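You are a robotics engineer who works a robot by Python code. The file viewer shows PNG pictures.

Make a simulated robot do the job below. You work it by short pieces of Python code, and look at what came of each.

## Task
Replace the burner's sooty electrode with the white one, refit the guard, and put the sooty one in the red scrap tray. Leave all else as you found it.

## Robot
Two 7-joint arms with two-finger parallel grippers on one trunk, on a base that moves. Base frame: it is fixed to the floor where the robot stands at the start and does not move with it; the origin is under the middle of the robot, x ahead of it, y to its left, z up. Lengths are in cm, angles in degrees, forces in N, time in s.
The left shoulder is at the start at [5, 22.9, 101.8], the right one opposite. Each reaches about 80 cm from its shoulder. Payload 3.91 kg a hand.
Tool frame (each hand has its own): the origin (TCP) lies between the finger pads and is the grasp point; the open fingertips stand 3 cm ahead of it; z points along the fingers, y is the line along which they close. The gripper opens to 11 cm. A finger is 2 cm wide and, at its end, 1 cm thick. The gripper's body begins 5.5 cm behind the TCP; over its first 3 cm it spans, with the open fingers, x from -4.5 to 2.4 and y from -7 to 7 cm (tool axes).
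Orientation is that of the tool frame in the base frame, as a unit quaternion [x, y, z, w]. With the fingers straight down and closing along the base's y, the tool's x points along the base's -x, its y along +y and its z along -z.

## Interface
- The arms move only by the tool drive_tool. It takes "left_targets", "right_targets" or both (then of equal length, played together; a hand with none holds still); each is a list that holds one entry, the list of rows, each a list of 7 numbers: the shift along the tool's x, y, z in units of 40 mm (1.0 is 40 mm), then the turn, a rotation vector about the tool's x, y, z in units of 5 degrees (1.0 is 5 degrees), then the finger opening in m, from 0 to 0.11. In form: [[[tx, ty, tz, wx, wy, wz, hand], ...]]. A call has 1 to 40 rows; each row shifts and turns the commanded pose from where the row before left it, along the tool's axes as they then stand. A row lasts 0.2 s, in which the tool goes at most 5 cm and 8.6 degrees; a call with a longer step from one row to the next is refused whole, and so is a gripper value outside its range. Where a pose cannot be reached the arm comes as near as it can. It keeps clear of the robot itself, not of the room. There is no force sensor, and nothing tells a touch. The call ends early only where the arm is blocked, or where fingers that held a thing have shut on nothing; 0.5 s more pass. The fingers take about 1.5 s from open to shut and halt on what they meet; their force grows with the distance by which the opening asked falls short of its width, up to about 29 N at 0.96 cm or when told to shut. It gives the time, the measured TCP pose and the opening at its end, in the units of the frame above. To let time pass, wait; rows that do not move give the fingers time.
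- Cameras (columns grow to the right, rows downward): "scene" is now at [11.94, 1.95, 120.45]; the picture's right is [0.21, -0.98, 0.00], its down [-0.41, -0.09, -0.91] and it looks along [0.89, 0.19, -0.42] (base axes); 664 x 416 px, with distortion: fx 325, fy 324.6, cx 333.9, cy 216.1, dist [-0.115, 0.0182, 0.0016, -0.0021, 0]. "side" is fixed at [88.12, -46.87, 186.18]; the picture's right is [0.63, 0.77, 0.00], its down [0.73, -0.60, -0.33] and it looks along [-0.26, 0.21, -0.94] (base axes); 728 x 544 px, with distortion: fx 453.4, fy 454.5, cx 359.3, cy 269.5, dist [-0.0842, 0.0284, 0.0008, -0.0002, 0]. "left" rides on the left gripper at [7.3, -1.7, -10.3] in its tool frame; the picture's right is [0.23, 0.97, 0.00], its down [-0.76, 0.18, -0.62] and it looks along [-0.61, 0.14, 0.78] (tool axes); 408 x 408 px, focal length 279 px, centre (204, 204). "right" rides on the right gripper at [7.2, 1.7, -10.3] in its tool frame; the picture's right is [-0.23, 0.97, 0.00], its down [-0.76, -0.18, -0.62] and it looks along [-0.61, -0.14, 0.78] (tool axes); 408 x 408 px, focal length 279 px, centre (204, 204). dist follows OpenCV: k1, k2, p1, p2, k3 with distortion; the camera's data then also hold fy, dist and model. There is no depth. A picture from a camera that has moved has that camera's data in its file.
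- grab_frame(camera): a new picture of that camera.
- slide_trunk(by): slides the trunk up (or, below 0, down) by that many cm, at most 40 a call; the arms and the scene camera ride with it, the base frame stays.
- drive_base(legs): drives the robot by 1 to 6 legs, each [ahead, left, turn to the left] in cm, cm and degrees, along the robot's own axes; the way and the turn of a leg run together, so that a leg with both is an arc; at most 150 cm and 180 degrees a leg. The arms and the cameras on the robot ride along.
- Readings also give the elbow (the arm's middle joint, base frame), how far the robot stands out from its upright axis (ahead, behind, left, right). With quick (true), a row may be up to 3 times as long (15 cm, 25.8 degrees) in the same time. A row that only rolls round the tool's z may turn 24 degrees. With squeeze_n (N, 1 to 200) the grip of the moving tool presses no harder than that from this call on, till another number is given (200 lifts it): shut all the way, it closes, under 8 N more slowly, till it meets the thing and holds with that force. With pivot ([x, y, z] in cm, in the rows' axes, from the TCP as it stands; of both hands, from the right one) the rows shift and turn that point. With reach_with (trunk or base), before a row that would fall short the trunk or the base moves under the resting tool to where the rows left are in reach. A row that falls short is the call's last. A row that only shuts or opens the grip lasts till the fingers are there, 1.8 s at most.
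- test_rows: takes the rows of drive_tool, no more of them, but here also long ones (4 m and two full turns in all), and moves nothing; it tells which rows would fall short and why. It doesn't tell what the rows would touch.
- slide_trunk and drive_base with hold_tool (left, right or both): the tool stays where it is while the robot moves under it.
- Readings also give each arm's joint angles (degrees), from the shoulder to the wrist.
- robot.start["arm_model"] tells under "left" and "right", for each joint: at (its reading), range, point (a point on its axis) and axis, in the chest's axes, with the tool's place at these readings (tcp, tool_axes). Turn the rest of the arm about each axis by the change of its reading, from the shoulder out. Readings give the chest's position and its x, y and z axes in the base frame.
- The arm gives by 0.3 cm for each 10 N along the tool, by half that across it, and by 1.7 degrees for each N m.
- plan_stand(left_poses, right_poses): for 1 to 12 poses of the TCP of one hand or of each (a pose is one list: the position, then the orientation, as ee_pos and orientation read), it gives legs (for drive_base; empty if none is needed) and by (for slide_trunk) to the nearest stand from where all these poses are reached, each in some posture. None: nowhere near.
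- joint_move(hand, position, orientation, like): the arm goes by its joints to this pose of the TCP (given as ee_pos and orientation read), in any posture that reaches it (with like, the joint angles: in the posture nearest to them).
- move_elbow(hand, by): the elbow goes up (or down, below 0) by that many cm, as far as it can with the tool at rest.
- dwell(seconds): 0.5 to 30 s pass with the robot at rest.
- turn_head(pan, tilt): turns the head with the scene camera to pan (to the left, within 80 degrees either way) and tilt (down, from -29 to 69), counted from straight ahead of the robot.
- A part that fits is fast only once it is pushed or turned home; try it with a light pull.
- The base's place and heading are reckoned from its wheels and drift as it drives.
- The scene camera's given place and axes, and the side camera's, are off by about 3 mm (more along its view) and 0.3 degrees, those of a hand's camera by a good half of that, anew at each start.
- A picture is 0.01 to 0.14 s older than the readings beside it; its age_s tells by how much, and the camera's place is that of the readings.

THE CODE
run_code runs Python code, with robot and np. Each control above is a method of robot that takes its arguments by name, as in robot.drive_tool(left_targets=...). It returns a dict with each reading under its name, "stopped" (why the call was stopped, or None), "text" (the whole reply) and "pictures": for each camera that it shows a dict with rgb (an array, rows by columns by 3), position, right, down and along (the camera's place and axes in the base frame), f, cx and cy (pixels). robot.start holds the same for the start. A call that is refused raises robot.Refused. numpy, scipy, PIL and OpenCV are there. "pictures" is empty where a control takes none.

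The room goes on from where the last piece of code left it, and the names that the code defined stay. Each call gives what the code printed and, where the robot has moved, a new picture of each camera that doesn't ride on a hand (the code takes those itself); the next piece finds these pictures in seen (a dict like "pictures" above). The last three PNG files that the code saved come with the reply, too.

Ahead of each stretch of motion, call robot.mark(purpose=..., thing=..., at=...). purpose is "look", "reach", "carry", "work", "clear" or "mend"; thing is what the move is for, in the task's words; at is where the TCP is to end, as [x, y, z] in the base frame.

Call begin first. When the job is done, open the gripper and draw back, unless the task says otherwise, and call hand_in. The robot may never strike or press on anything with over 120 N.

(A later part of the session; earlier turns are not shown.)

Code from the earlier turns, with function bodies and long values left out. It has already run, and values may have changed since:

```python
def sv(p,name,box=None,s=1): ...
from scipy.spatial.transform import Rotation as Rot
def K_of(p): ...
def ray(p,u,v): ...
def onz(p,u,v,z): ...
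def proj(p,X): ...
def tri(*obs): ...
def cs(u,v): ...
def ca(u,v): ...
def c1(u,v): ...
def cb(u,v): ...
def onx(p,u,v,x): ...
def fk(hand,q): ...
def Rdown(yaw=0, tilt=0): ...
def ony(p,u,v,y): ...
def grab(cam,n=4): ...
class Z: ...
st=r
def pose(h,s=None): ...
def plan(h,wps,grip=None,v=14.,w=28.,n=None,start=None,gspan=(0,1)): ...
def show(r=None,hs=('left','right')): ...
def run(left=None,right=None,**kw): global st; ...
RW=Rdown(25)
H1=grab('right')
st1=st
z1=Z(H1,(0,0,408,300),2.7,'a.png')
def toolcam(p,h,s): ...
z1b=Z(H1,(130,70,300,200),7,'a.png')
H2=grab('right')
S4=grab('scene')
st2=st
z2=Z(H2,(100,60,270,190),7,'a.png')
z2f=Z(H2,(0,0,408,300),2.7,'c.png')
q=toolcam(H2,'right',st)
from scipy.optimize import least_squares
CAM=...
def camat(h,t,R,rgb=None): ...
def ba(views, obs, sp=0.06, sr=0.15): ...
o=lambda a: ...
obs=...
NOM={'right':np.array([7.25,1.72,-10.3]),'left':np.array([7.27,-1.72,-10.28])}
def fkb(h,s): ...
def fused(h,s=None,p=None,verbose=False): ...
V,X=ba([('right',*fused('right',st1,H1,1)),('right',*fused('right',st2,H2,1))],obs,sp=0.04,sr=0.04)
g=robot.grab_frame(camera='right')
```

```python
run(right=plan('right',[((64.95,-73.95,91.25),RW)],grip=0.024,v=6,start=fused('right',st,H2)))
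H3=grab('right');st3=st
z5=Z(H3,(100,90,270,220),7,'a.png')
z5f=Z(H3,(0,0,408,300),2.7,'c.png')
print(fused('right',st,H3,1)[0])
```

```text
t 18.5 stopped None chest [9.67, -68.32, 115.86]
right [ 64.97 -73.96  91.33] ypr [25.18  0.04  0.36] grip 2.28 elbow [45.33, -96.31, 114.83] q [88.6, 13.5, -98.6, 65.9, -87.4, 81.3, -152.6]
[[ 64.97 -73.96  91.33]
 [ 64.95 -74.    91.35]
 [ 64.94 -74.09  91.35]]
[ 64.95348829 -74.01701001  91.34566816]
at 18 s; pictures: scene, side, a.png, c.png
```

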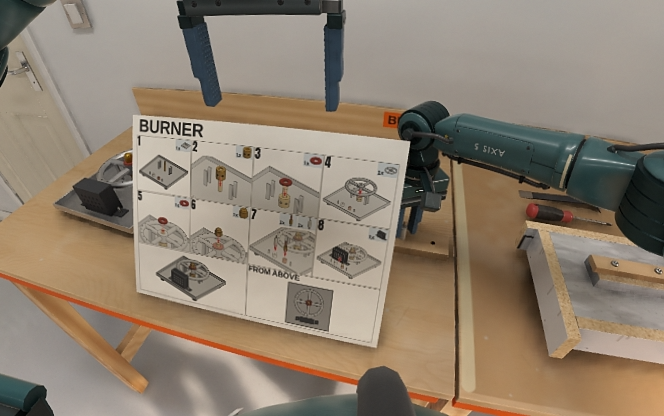

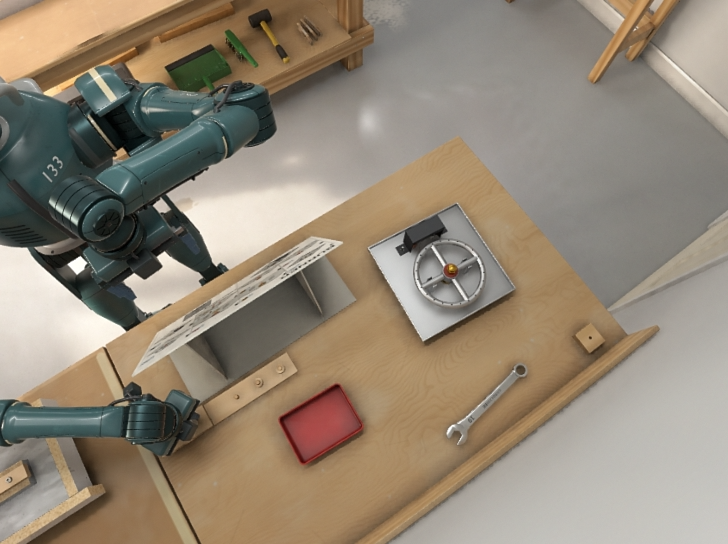

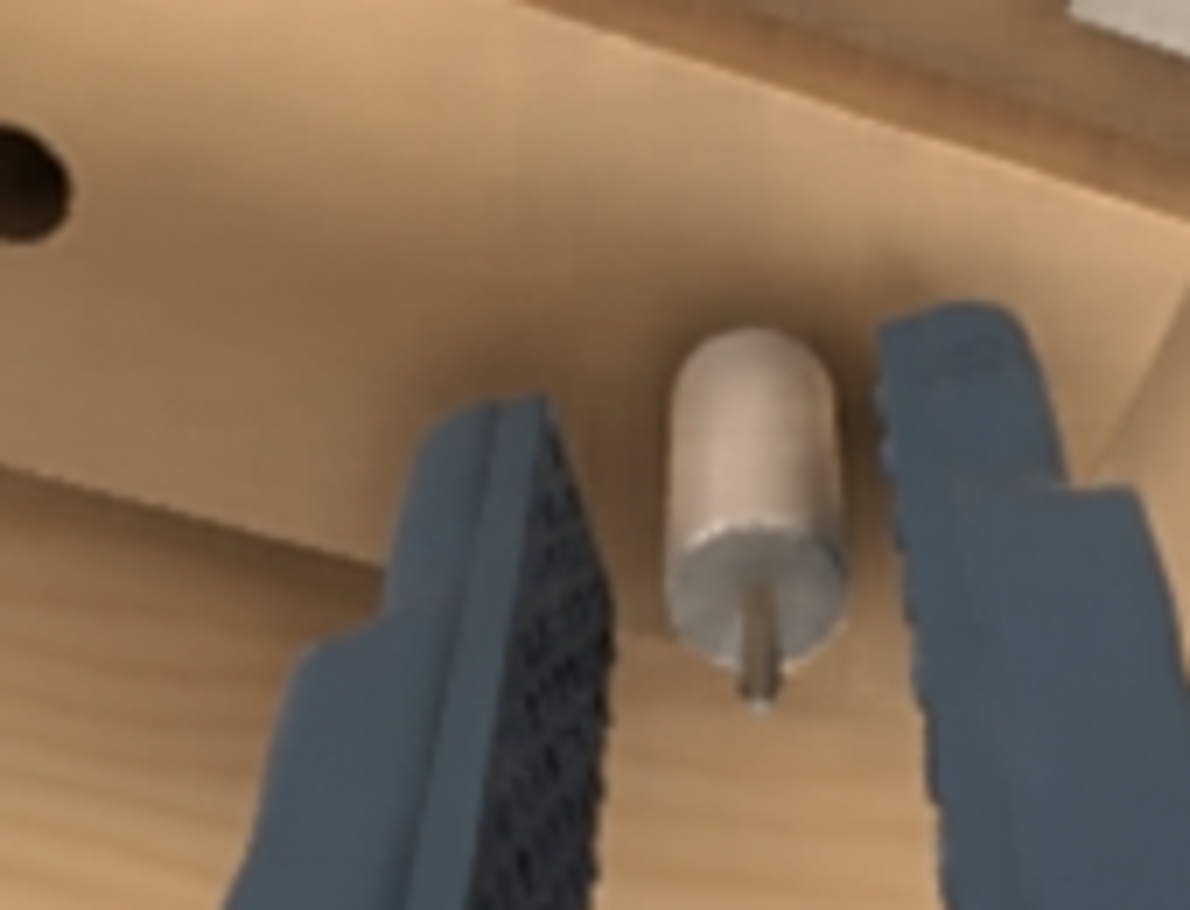

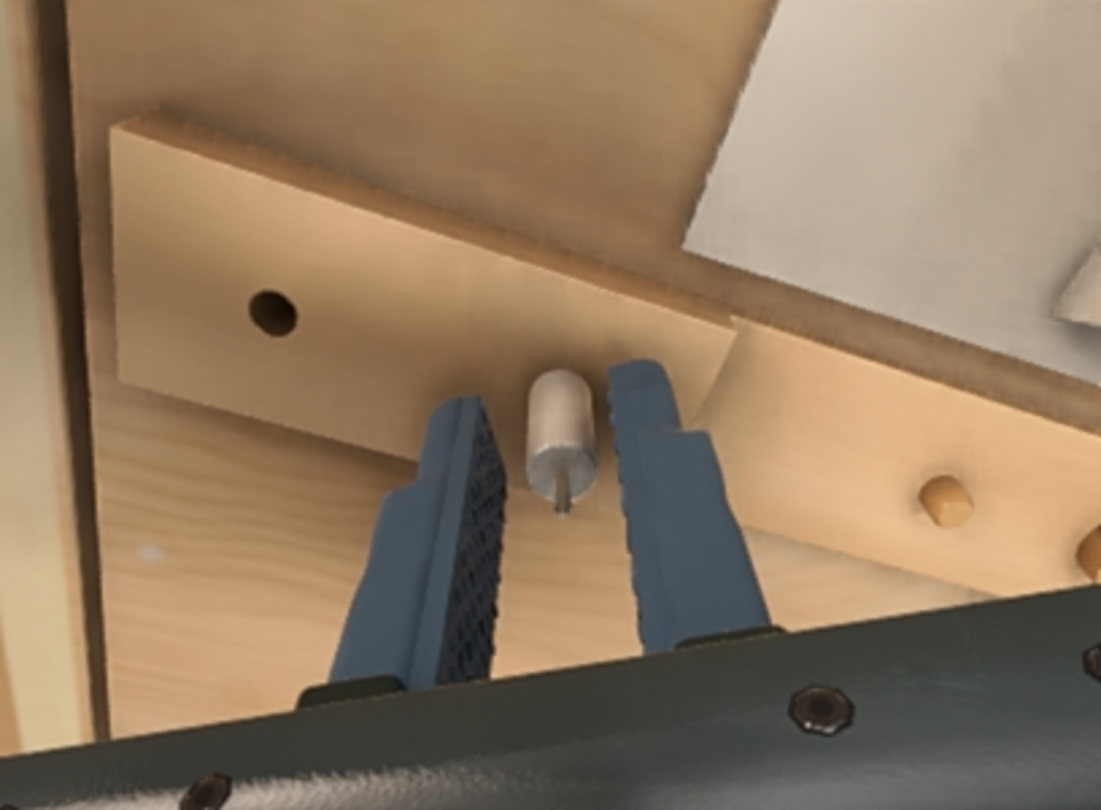

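```python
for n,a in dict(top=z5(757,600),hole=z5f(273,313),FR=z5f(110,127),BR=z5f(118,379),FL=z5f(737,333),bc=z5f(681,247),bot=z5(753,398)).items(): obs[n][2]=o(a)
obs['tip']={0:o(z1b(953,343)),1:o(z2(746,664)),2:o(z5(761,706))}
V,X=ba([('right',*fused('right',st1,H1)),('right',*fused('right',st2,H2)),('right',*fused('right',st3,H3))],obs,sp=0.04,sr=0.04)
print(X)
for n in ('tip','top','bot'): print(n,V[2][2].inv().apply(X[n]-V[2][1]).round(2))
q=CAM['right']
for uv in ((546,395),(612,603),(878,325)):
    _,u,v=z5(*uv);print(uv,onz(q,u,v,3).round(2))
```

```text
cost 11.3 dv [[-0.01 -0.   -0.01 -0.01  0.01  0.01]
 [-0.01  0.    0.02 -0.   -0.   -0.02]
 [ 0.02 -0.   -0.01  0.01 -0.    0.  ]]
{'top': array([ 64.96, -73.91,  90.04]), 'hole': array([ 64.37, -79.87,  86.94]), 'FR': array([ 61.66, -82.62,  86.81]), 'BR': array([ 66.62, -83.16,  86.77]), 'FL': array([ 62.9 , -70.65,  86.81]), 'bc': array([ 61.88, -71.96,  85.41]), 'bot': array([ 64.92, -73.91,  87.05]), 'tip': array([ 65.03, -73.89,  91.23])}
tip [-0.1   0.09  0.11]
top [-0.03  0.1   1.3 ]
bot [-0.    0.11  4.29]
(546, 395) [ 1.01 -1.26  3.  ]
(612, 603) [-0.88 -1.27  3.  ]
(878, 325) [0.99 1.26 3.  ]
at 18 s; pictures: none, as the robot has not moved
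```

```python
run(right=[[0,0.01,0.05,0,0,0,0.021],[0,0.01,0.05,0,0,0,0.018],[0,0,0,0,0,0,0.0]])
H4=grab('right');st4=st
z6=Z(H4,(100,90,270,220),7,'a.png')
robot.mark(purpose='carry',thing='white electrode',at=[64.95,-73.95,95])
t,R=fused('right',st,H4,1)
if 0.7<st['right_grip_width']<1.5:
    run(right=plan('right',[(t+[0,0,4],R)],v=5,start=(t,R)))
    H5=grab('right');st5=st;S5=grab('scene')
    z7=Z(H5,(100,90,270,220),7,'b.png')
    z8=Z(S5,(380,190,460,265),12,'c.png')
```

```text
t 19.5 stopped None chest [9.67, -68.34, 115.86]
right [ 64.84 -73.99  90.97] ypr [25.18  0.04  0.36] grip 1.15 elbow [45.45, -96.36, 114.53] q [88.3, 13.4, -98.7, 65.9, -87.6, 81.0, -152.5]
[[ 64.84 -73.99  90.97]
 [ 64.89 -73.92  91.05]
 [ 64.83 -74.03  91.03]]
t 21.0 stopped None chest [9.66, -68.33, 115.86]
right [ 64.84 -73.97  95.05] ypr [25.18  0.04  0.36] grip 1.14 elbow [45.36, -96.49, 116.59] q [91.8, 13.7, -96.9, 66.8, -85.6, 84.8, -152.2]
at 21 s; pictures: scene, side, a.png, b.png, c.png
```

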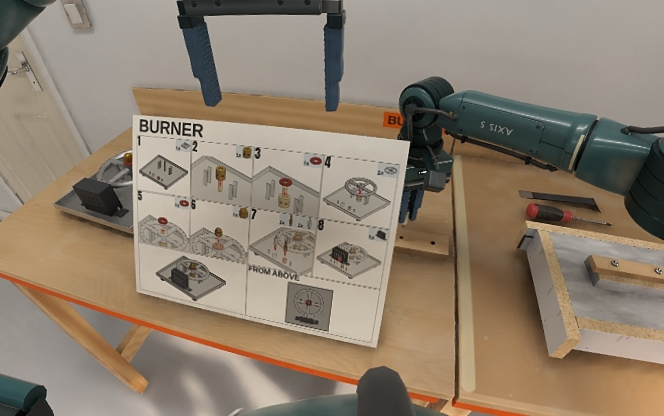

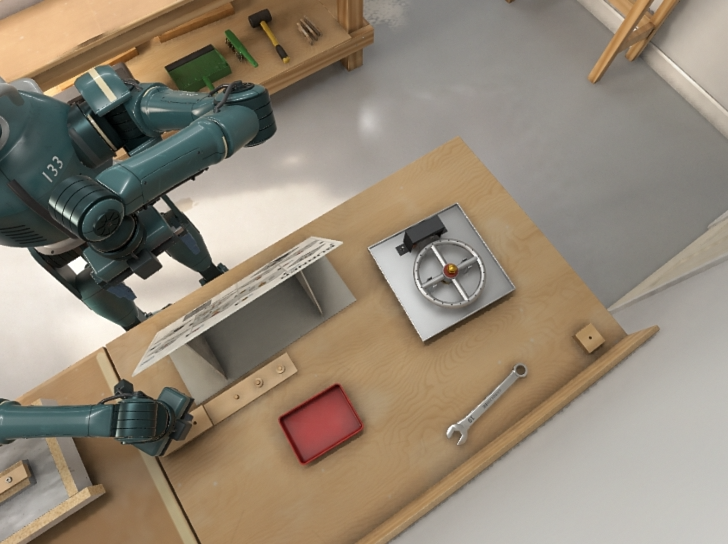

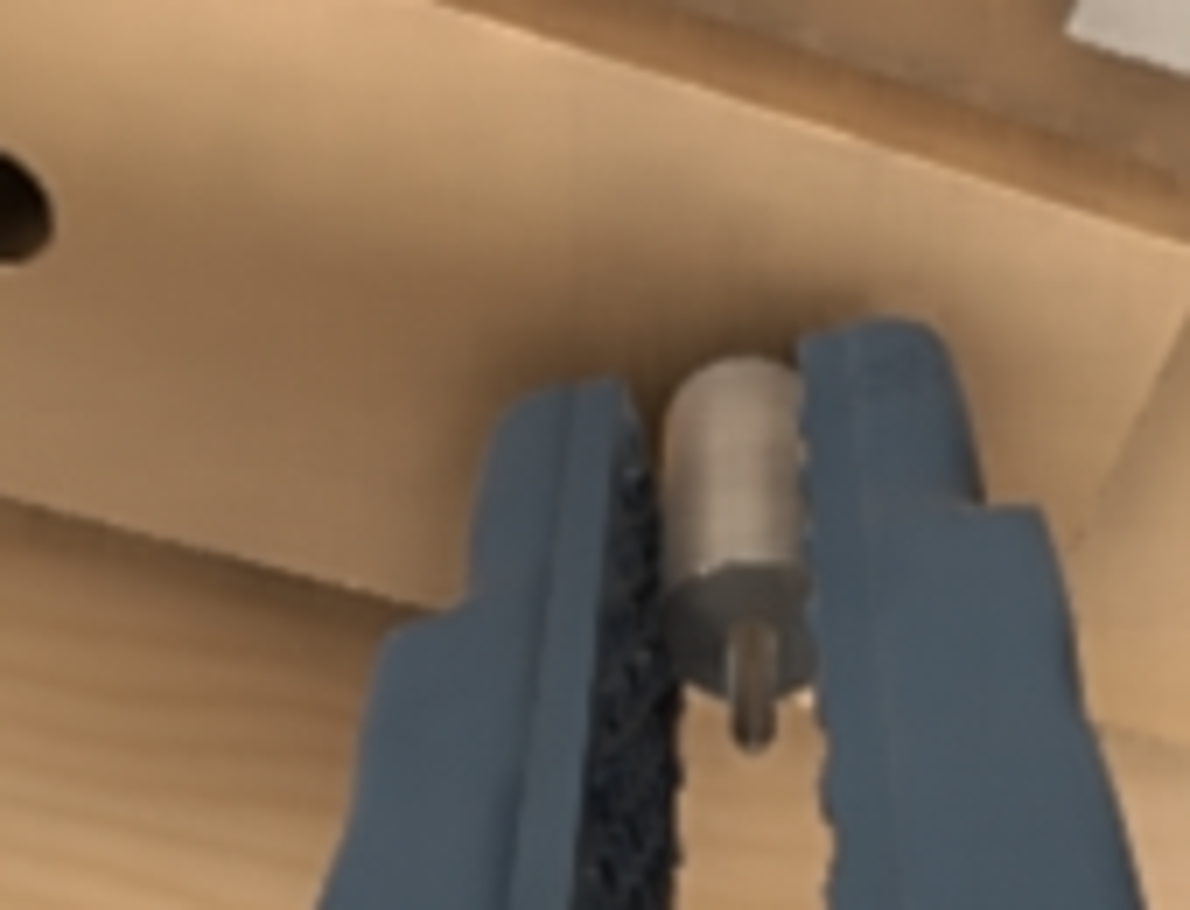

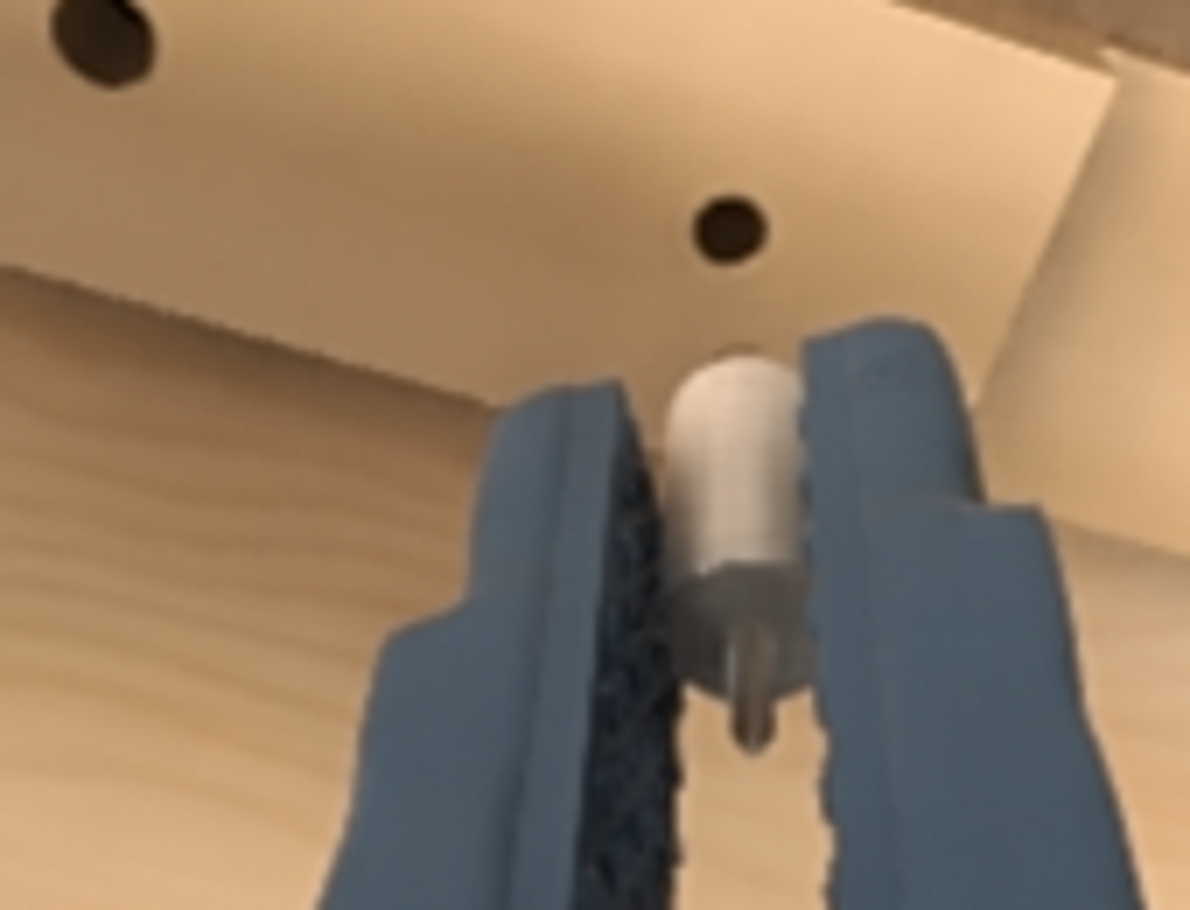

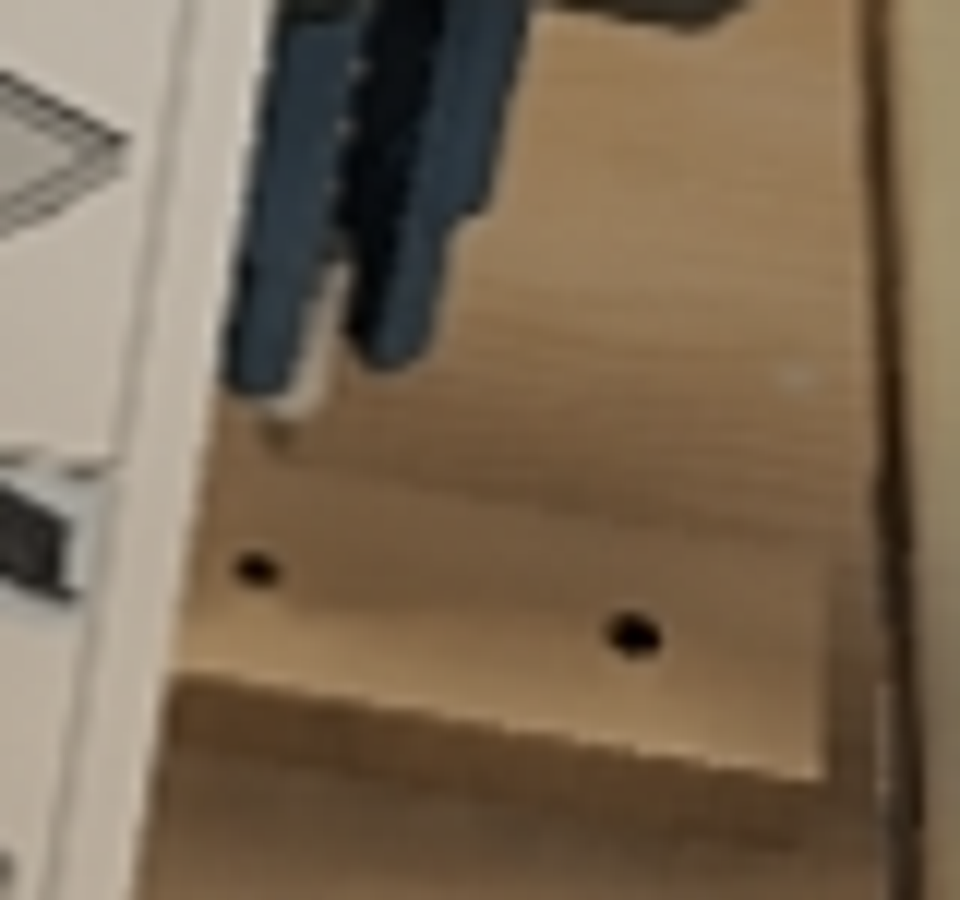

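```python
robot.mark(purpose='carry',thing='white electrode',at=[51,-20,112])
run(right=plan('right',[((64,-80.5,99),Rdown(22)),((56,-86.5,105),Rdown(8)),((44.5,-88.5,112),Rdown(-10))],v=16))
if st['stopped'] is None:
    r=robot.drive_base(legs=[[6.6,69,0]]);print(r['stopped'])
    st=robot.turn_head(pan=-10,tilt=46);print(st['text'])
```

```text
t 24.2 stopped None chest [9.67, -68.33, 115.9]
right [ 44.29 -88.31 111.95] ypr [-10.33  -0.15  -0.33] grip 1.14 elbow [32.82, -115.19, 124.14] q [114.3, 54.3, -86.9, 121.6, -65.7, 101.8, -99.2]
None
t: 32.1
left_ee_pos: [56.05, 12.91, 121.86]
left_orientation: [0.0, 1.0, 0.001, 0.0]
left_grip_width: 11.0
left_joint angles: [113.1, 29.5, -73.2, 93.9, -65.8, 115.2, -107.0]
left_elbow: [46.7, 37.95, 127.4]
right_ee_pos: [50.4, -18.76, 111.94]
right_orientation: [0.093, 0.996, -0.003, 0.001]
right_grip_width: 1.14
right_joint angles: [114.2, 54.3, -86.9, 121.6, -65.8, 101.8, -99.3]
right_elbow: [38.81, -45.6, 124.0]
trunk travel left (down, up): [-37.9, 12.4]
robot x, y, heading: [15.74, 1.25, 0.1]
stands out: [44.6, 29.5, 43.3, 52.9]
chest position: [15.92, 1.33, 115.97]
chest axes: [[1.0, -0.0007, 0.0], [0.0007, 1.0, 0.0], [0.0, 0.0, 1.0]]
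head pan, tilt: [-10.0, 46.0]
at 32 s; pictures: scene, side
```

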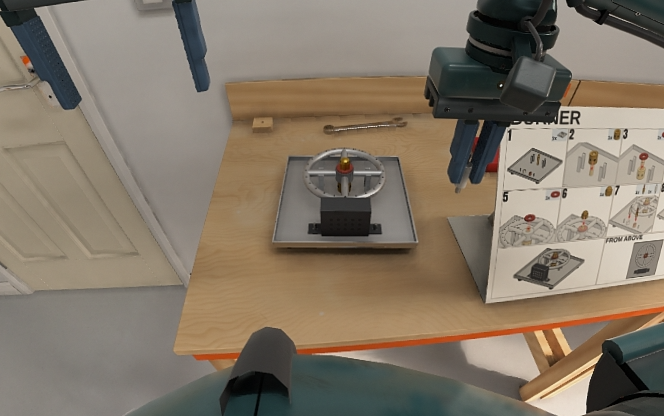

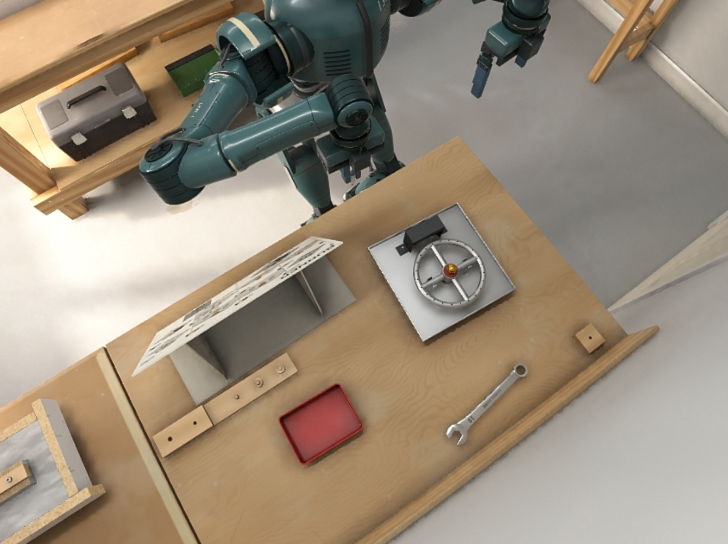

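```python
S6=grab('scene',6);D6=grab('side',6);st6=st
s6=Z(S6,(295,140,395,250),9,'a.png',0.75)
s6e=Z(S6,(435,140,505,205),14,'b.png')
d6=Z(D6,(385,205,465,270),13,'c.png',0.75)
print({a:b for a,b in S6.items() if a!='rgb'})
```

```text
{'position': array([2.6730e+01, 2.0000e-02, 1.3126e+02]), 'right': array([-0.1743, -0.9847,  0.    ]), 'down': array([-0.7083,  0.1254, -0.6947]), 'along': array([ 0.6841, -0.1211, -0.7193]), 'f': 325.0, 'cx': 333.9, 'cy': 216.1, 'fy': 324.6, 'dist': array([-0.115 ,  0.0182,  0.0016, -0.0021,  0.    ]), 'model': 'radial', 'age_s': 0.039}
at 32 s; pictures: a.png, b.png, c.png
```

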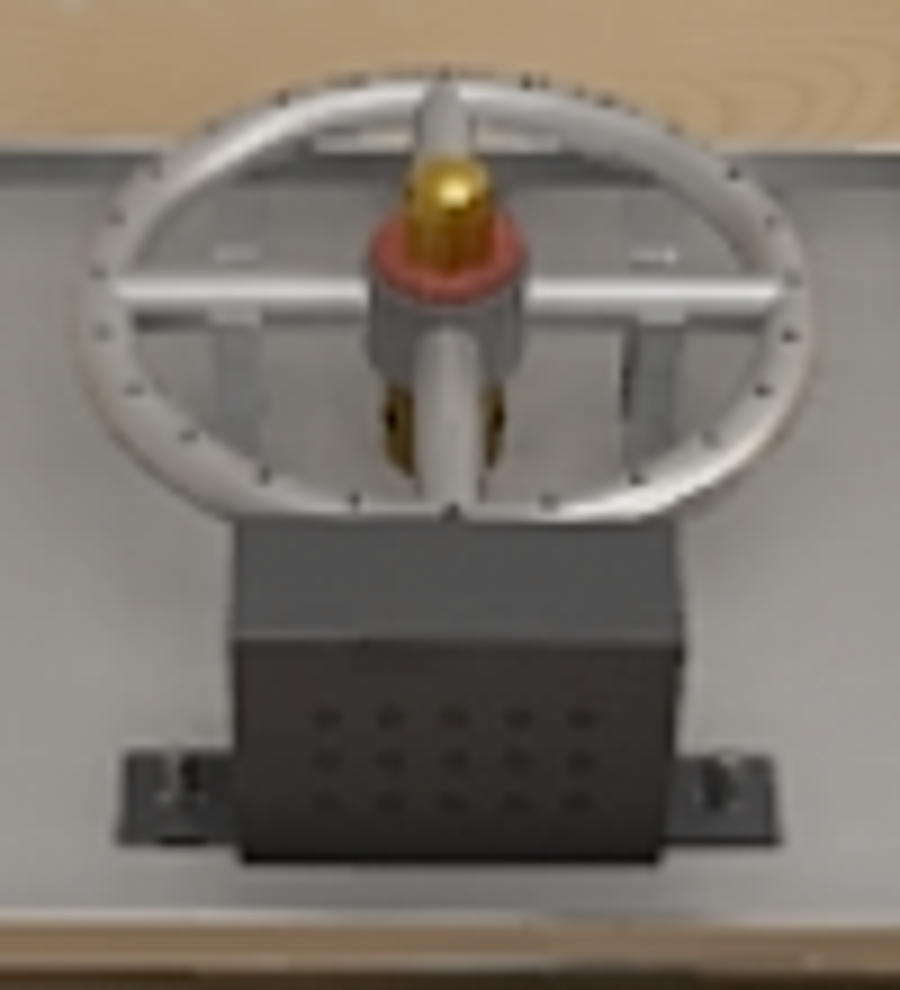

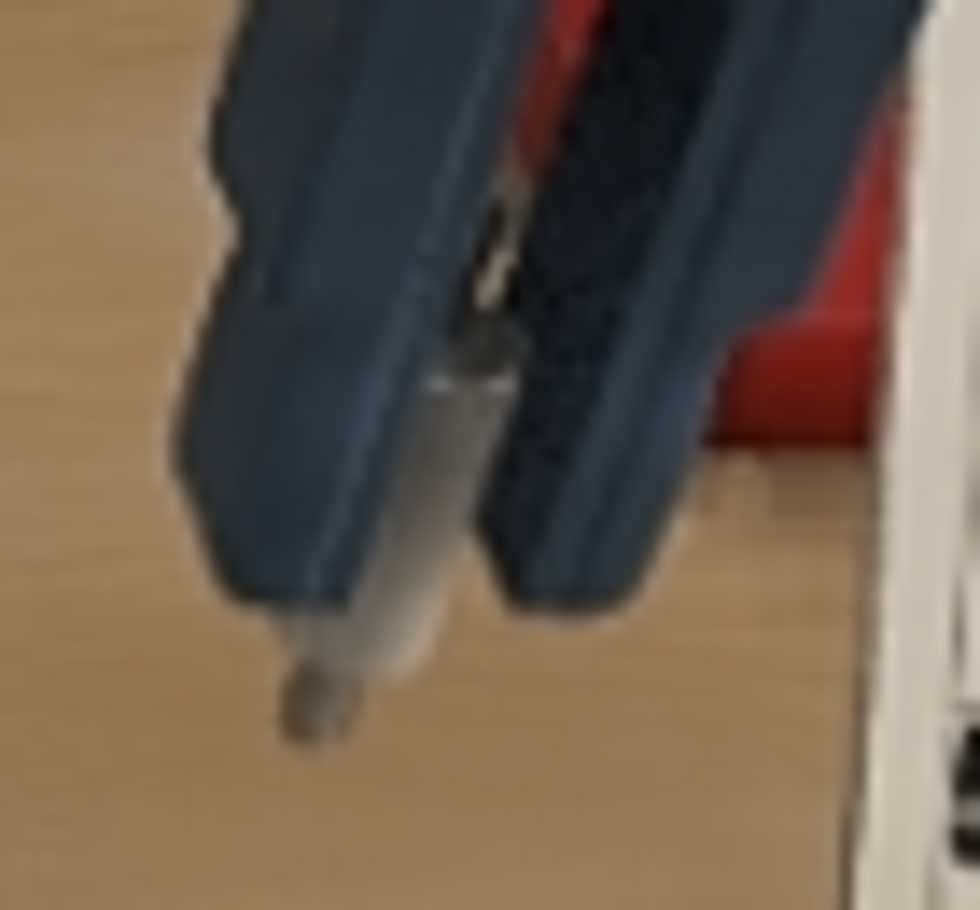

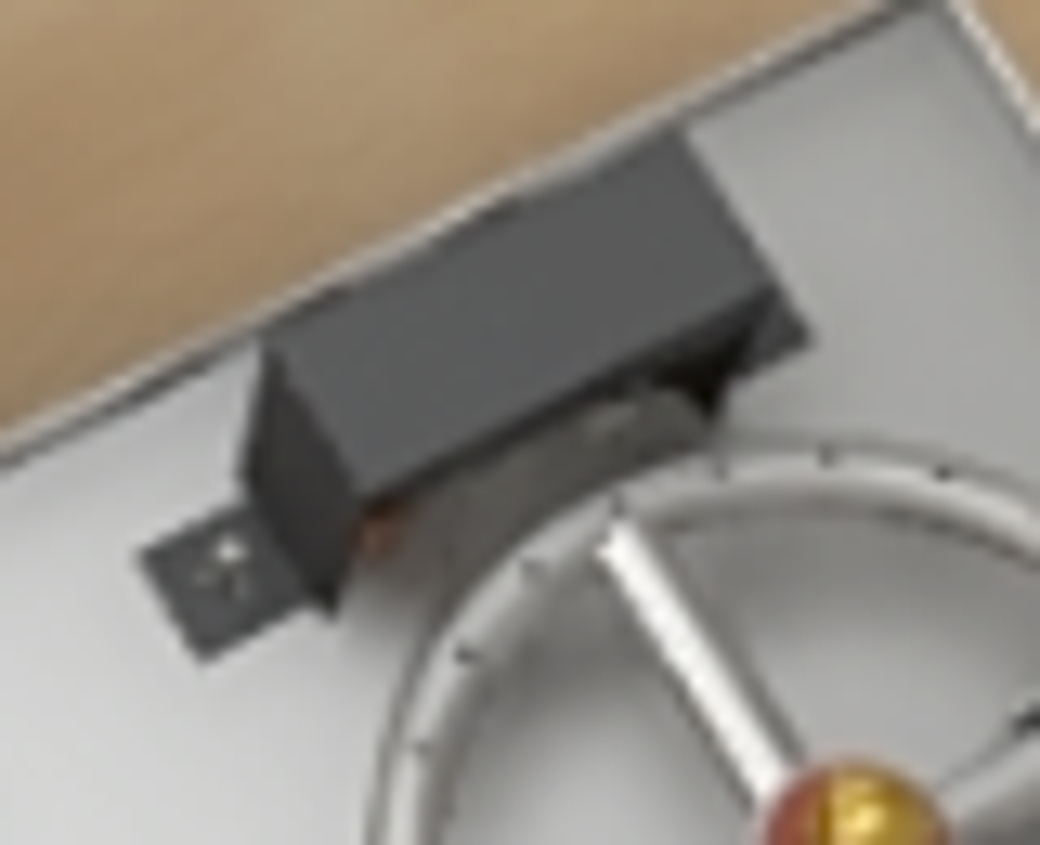

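```python
for n,a,b in [('FL',(229,638),(679,128)),('FR',(686,641),(268,340)),('BR',(676,519),(360,501)),('BL',(234,517),(779,284)),('botFR',(663,865),(237,478)),('tabFR',(783,842),(135,553)),('tabBR',(773,757),(200,662)),('pinR',(729,757),(230,548))]:
    print(n,tri(s6(*a),d6(*b)),onz(*s6(*a),94).round(2),onz(*s6(*a),87.6).round(2))
q=toolcam(S6,'right',st6)
for n,uv,x in [('stem end',(314,724),0),('shoulder',(355,640),0),('top',(475,345),0),('tipR',(512,610),1),('tipRb',(476,520),-.9),('tipL',(345,606),1)]:
    _,u,v=s6e(*uv);print(n,onx(q,u,v,x).round(2))
```

```text
FL (array([63.84, -4.26, 93.98]), [0.0, 0.0]) [63.82 -4.26 94.  ] [70.19 -4.99 87.6 ]
FR (array([ 62.34, -12.42,  93.93]), [0.05, 0.05]) [ 62.31 -12.36  94.  ] [ 68.42 -14.48  87.6 ]
BR (array([ 65.57, -13.12,  93.86]), [0.1, 0.1]) [ 65.49 -12.99  94.  ] [ 72.15 -15.23  87.6 ]
BL (array([67.11, -4.86, 93.87]), [0.03, 0.03]) [66.99 -4.82 94.  ] [73.9  -5.65 87.6 ]
botFR (array([ 62.29, -12.42,  87.79]), [0.0, 0.0]) [ 57.22 -10.64  94.  ] [ 62.45 -12.47  87.6 ]
tabFR (array([ 62.29, -14.85,  87.98]), [0.02, 0.02]) [ 57.36 -12.77  94.  ] [ 62.62 -14.97  87.6 ]
tabBR (array([ 64.59, -15.3 ,  87.9 ]), [0.02, 0.02]) [ 59.28 -13.13  94.  ] [ 64.87 -15.39  87.6 ]
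pinR (array([ 63.6 , -13.94,  89.25]), [0.02, 0.02]) [ 59.41 -12.38  94.  ] [ 65.03 -14.51  87.6 ]
stem end [0.   0.7  4.22]
shoulder [0.   0.61 3.34]
top [0.   0.46 0.46]
tipR [ 1.   -0.03  2.17]
tipRb [-0.9  -0.49  2.85]
tipL [1.   1.27 2.15]
at 32 s; pictures: none, as the robot has not moved
```

```python
RB=Rdown(-10.7)
robot.mark(purpose='reach',thing='guard',at=[64.3,-9.0,93.5])
rows=plan('left',[((62.5,-3.5,106),Rdown(-8)),((64.3,-9.0,98.5),RB)],v=16)
tr=robot.test_rows(left_targets=[rows])['text'];print(tr)
if 'every row' in tr:
    run(left=rows)
    L1=grab('left');sl1=st
    l1=Z(L1,(40,30,360,270),3.6,'a.png',0.75)
    print(fused('left',st,L1,1)[0])
```

```text
every row is in reach
t 35.0 stopped None chest [15.92, 1.33, 115.94]
left [64.29 -9.12 98.55] ypr [-10.67   0.15   0.33] grip 11.0 elbow [51.05, 17.26, 119.27] q [96.9, -8.9, -97.7, 59.2, -79.6, 86.3, -123.3]
[[64.29 -9.12 98.55]
 [64.39 -9.34 98.6 ]
 [64.28 -9.33 98.52]]
[64.32152068 -9.26119199 98.55754435]
at 35 s; pictures: scene, side, a.png
```

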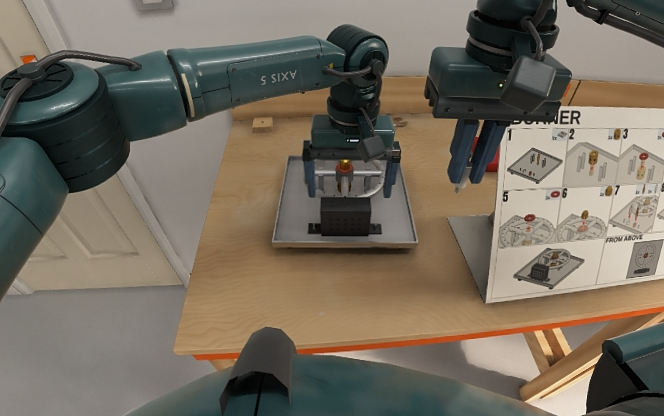

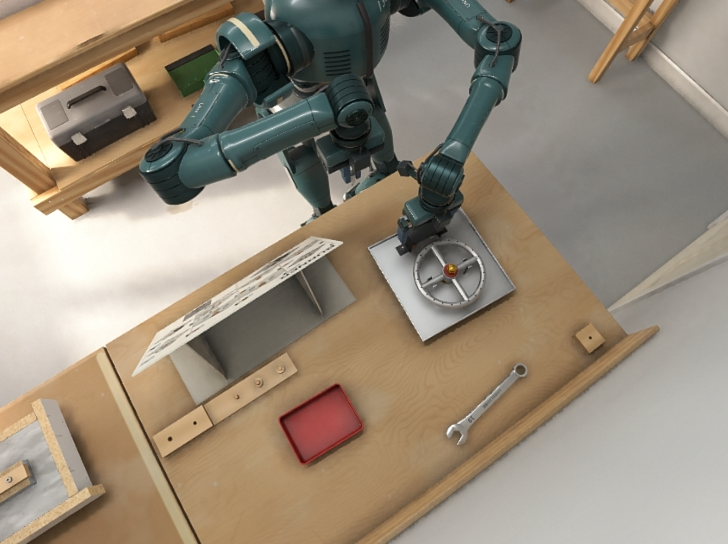

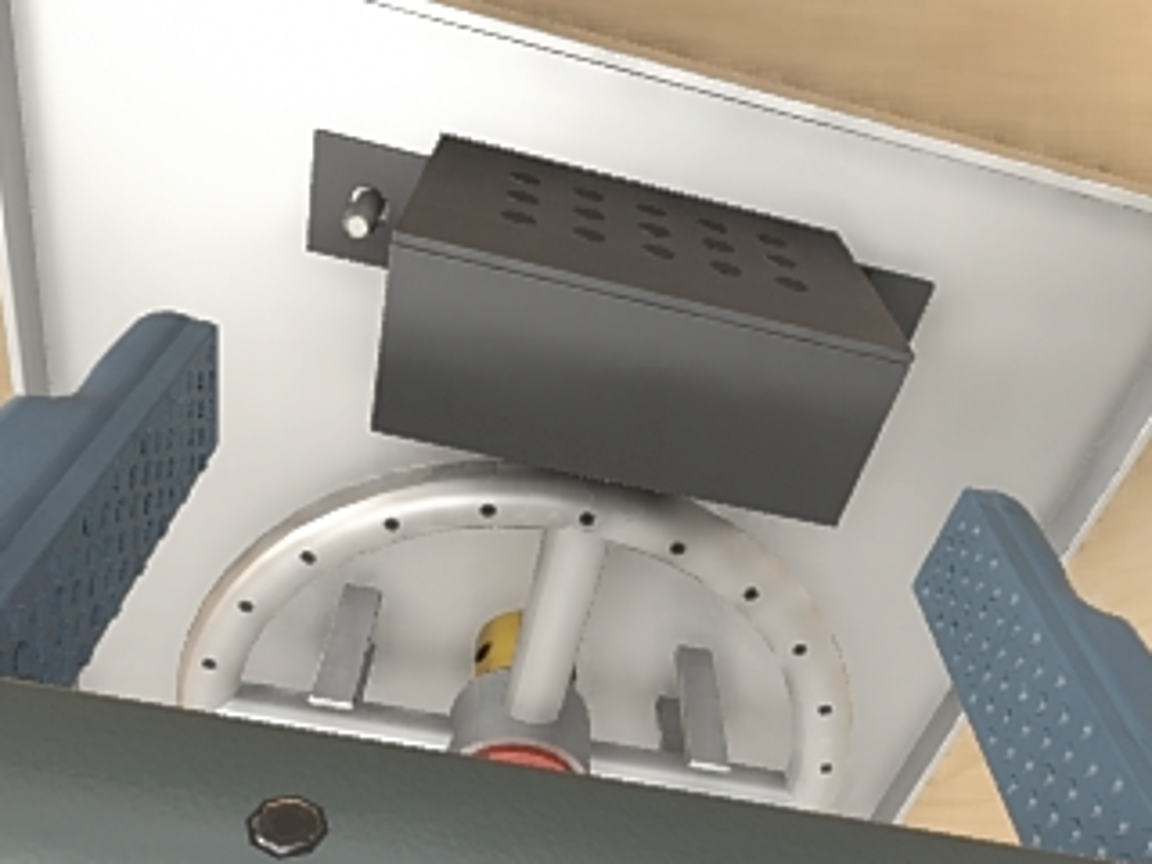

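```python
def gpts(d):
    Lh,Dh,Hh,Tl,Tw,Pp=d
    return dict(FL=(-Dh,Lh,0),FR=(-Dh,-Lh,0),BL=(Dh,Lh,0),BR=(Dh,-Lh,0),bFL=(-Dh,Lh,-Hh),bFR=(-Dh,-Lh,-Hh),
      tFR=(-Tw,-Tl,-Hh+0.05),tBR=(Tw,-Tl,-Hh+0.15),tFL=(-Tw,Tl,-Hh+0.05),tBL=(Tw,Tl,-Hh+0.15),hR=(0,-Pp,-Hh+0.08),hL=(0,Pp,-Hh+0.08))
GD=np.array([4.15,1.65,6.15,6.5,1.2,5.35])
def fitguard(cams,obss,free=False,x0=(64.3,-9,93.7,-10.7),tilt=False):
    def res(x):
        d=x[6:] if free else GD
        G=gpts(d);R=Rot.from_euler('ZYX',x[3:6],degrees=True);r=[]
        for c,ob in zip(cams,obss):
            for n,uv in ob.items(): r+=list(proj(c,x[:3]+R.apply(G[n]))[0]-uv)
        r+=list(x[4:6]*(0.05 if tilt else 100))
        if free: r+=list((d-GD)*np.array(free))
        return np.array(r)
    s=least_squares(res,np.r_[x0,0,0,GD] if free else np.r_[x0,0,0])
    print('rms',np.sqrt(np.mean(s.fun**2)).round(2),s.x.round(2));return s.x
cl1=camat('left',*fused('left',sl1,L1))
ob1={n:o(l1(*uv)) for n,uv in dict(FR=(392,238),FL=(914,357),BL=(836,525),BR=(372,429),bFR=(440,133),bFL=(837,231),tFR=(315,129),tBR=(307,249),tFL=(934,284)).items()}
xg=fitguard([cl1],[ob1],free=[30,1,1,1,1,1])
```

```text
rms 0.25 [ 64.04  -8.6   93.58 -10.75   0.     0.     4.15   1.62   6.32   6.56
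   1.15   5.35]
at 35 s; pictures: none, as the robot has not moved
```

```python
GD=np.array([4.15,1.62,6.3,6.55,1.15,5.35])
run(left=plan('left',[((64.0,-8.62,96.8),RB),((63.95,-8.58,93.8),RB)],grip=0.094,v=7,start=fused('left',st,L1),gspan=(0.3,1)))
L2=grab('left');sl2=st
l2=Z(L2,(40,30,360,270),3.6,'a.png',0.75)
print(fused('left',st,L2,1)[0])
```

```text
t 36.5 stopped None chest [15.92, 1.34, 115.94]
left [63.81 -8.42 93.74] ypr [-10.44  -0.26  -0.32] grip 9.43 elbow [51.89, 18.88, 116.9] q [92.6, -6.8, -100.5, 63.3, -82.8, 81.2, -121.2]
[[63.81 -8.42 93.74]
 [63.85 -8.6  93.8 ]
 [63.92 -8.57 93.79]]
[63.86099207 -8.53276367 93.77797448]
at 37 s; pictures: scene, side, a.png
```

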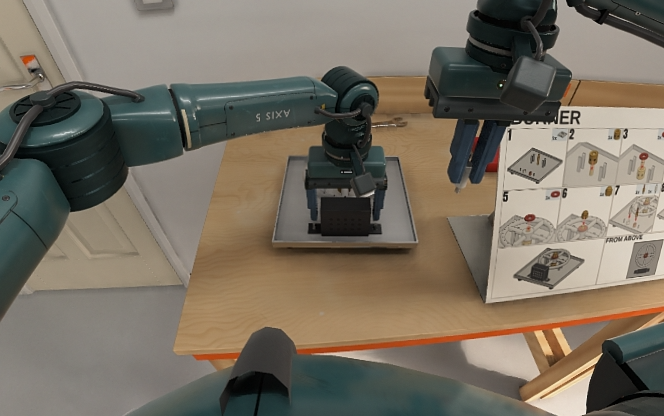

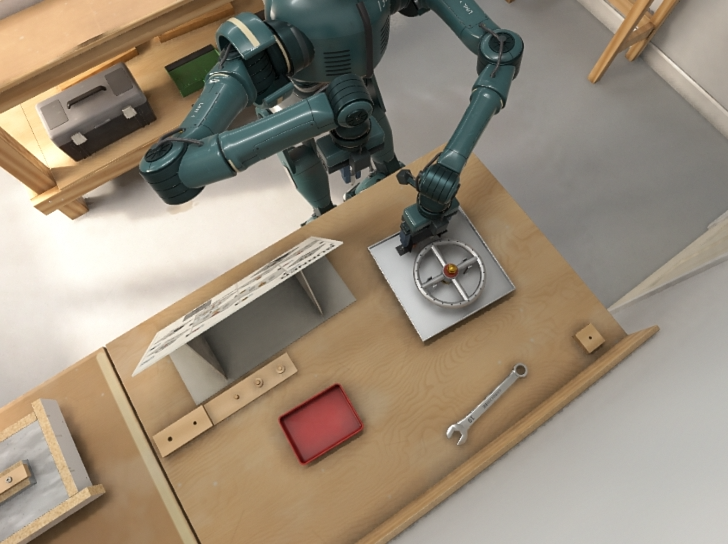

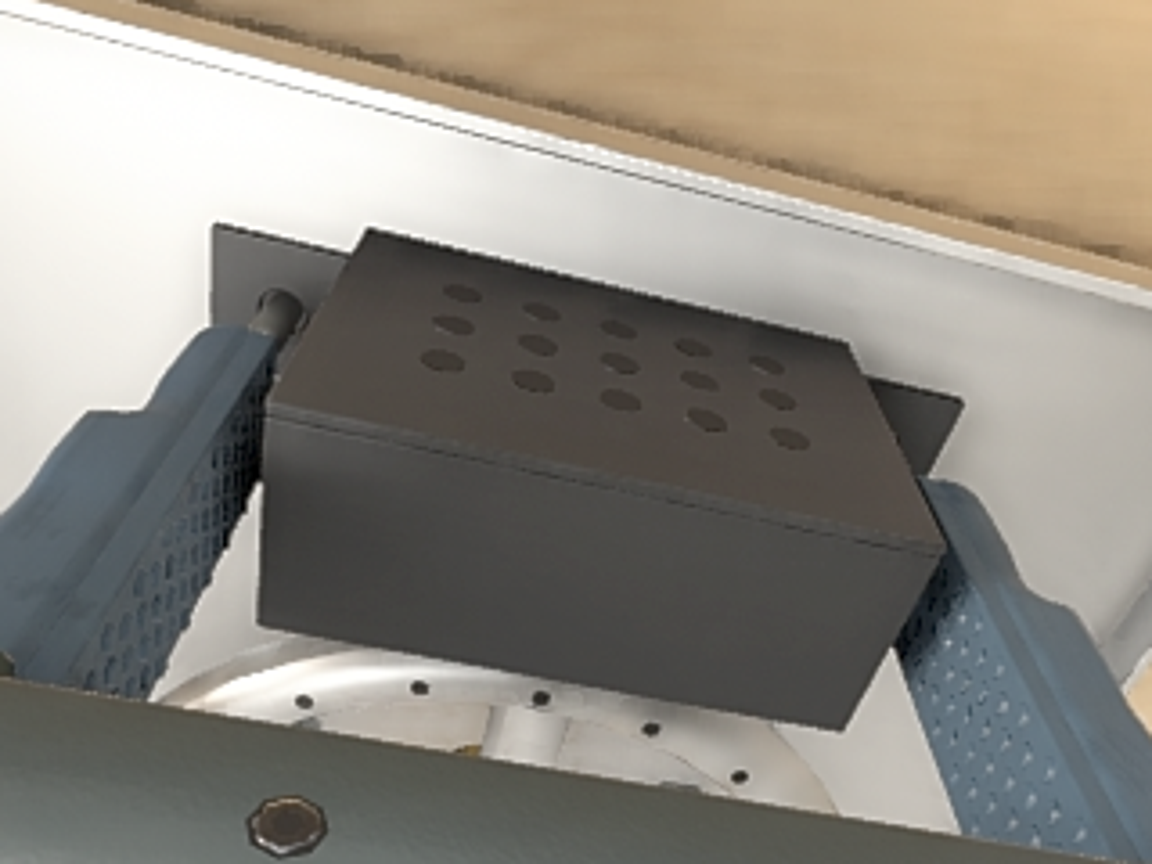

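```python
cl2=camat('left',*fused('left',sl2,L2))
ob2={n:o(l2(*uv)) for n,uv in dict(FR=(266,411),FL=(945,552),BL=(843,730),BR=(257,623),bFR=(367,226),bFL=(849,342),tFR=(214,222),tFL=(964,399)).items()}
xg=fitguard([cl1,cl2],[ob1,ob2],free=[3,1,1,1,1,1])
xg2=fitguard([cl2],[ob2])
t,R=fused('left',sl2,L2);e=R.inv().apply(xg2[:3]-t);print(e)
if abs(e[1])<0.2:
    run(left=[[0,e[1]/4,0,0,0,0,0.089],[0,0,0,0,0,0,0.0]],squeeze_n=20)
    L3=grab('left');sl3=st;l3=Z(L3,(40,30,360,270),3.6,'a.png',0.75)
    t,R=fused('left',st,L3,1)
    if 7.8<st['left_grip_width']<8.7:
        robot.mark(purpose='carry',thing='guard',at=[54,0,92])
        run(left=plan('left',[(t+[0,0,7.8],R)],v=6,start=(t,R)))
        L4=grab('left');sl4=st;l4=Z(L4,(40,0,360,240),3.6,'b.png',0.75)
        S7=grab('scene');s7=Z(S7,(295,140,395,250),9,'c.png',0.75)
```

```text
rms 0.38 [ 64.03  -8.62  93.61 -10.78   0.     0.     4.15   1.61   6.38   6.57
   1.15   5.35]
rms 0.52 [ 64.02  -8.63  93.6  -10.82   0.    -0.  ]
[-0.17455452 -0.06188043  0.17854047]
t 37.9 stopped None chest [15.92, 1.34, 115.94]
left [63.79 -8.61 93.58] ypr [-10.44  -0.26  -0.32] grip 8.38 elbow [51.19, 18.49, 116.88] q [92.6, -6.9, -100.5, 63.1, -82.8, 81.2, -121.2]
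[[63.79 -8.61 93.58]
 [63.9  -8.64 93.81]
 [63.84 -8.58 93.75]]
t 40.2 stopped None chest [15.94, 1.33, 115.94]
left [ 63.85  -8.55 101.41] ypr [-10.44  -0.26  -0.32] grip 8.38 elbow [51.11, 18.83, 120.62] q [99.7, -6.4, -95.4, 63.0, -78.6, 88.3, -121.6]
at 40 s; pictures: scene, side, a.png, b.png, c.png
```

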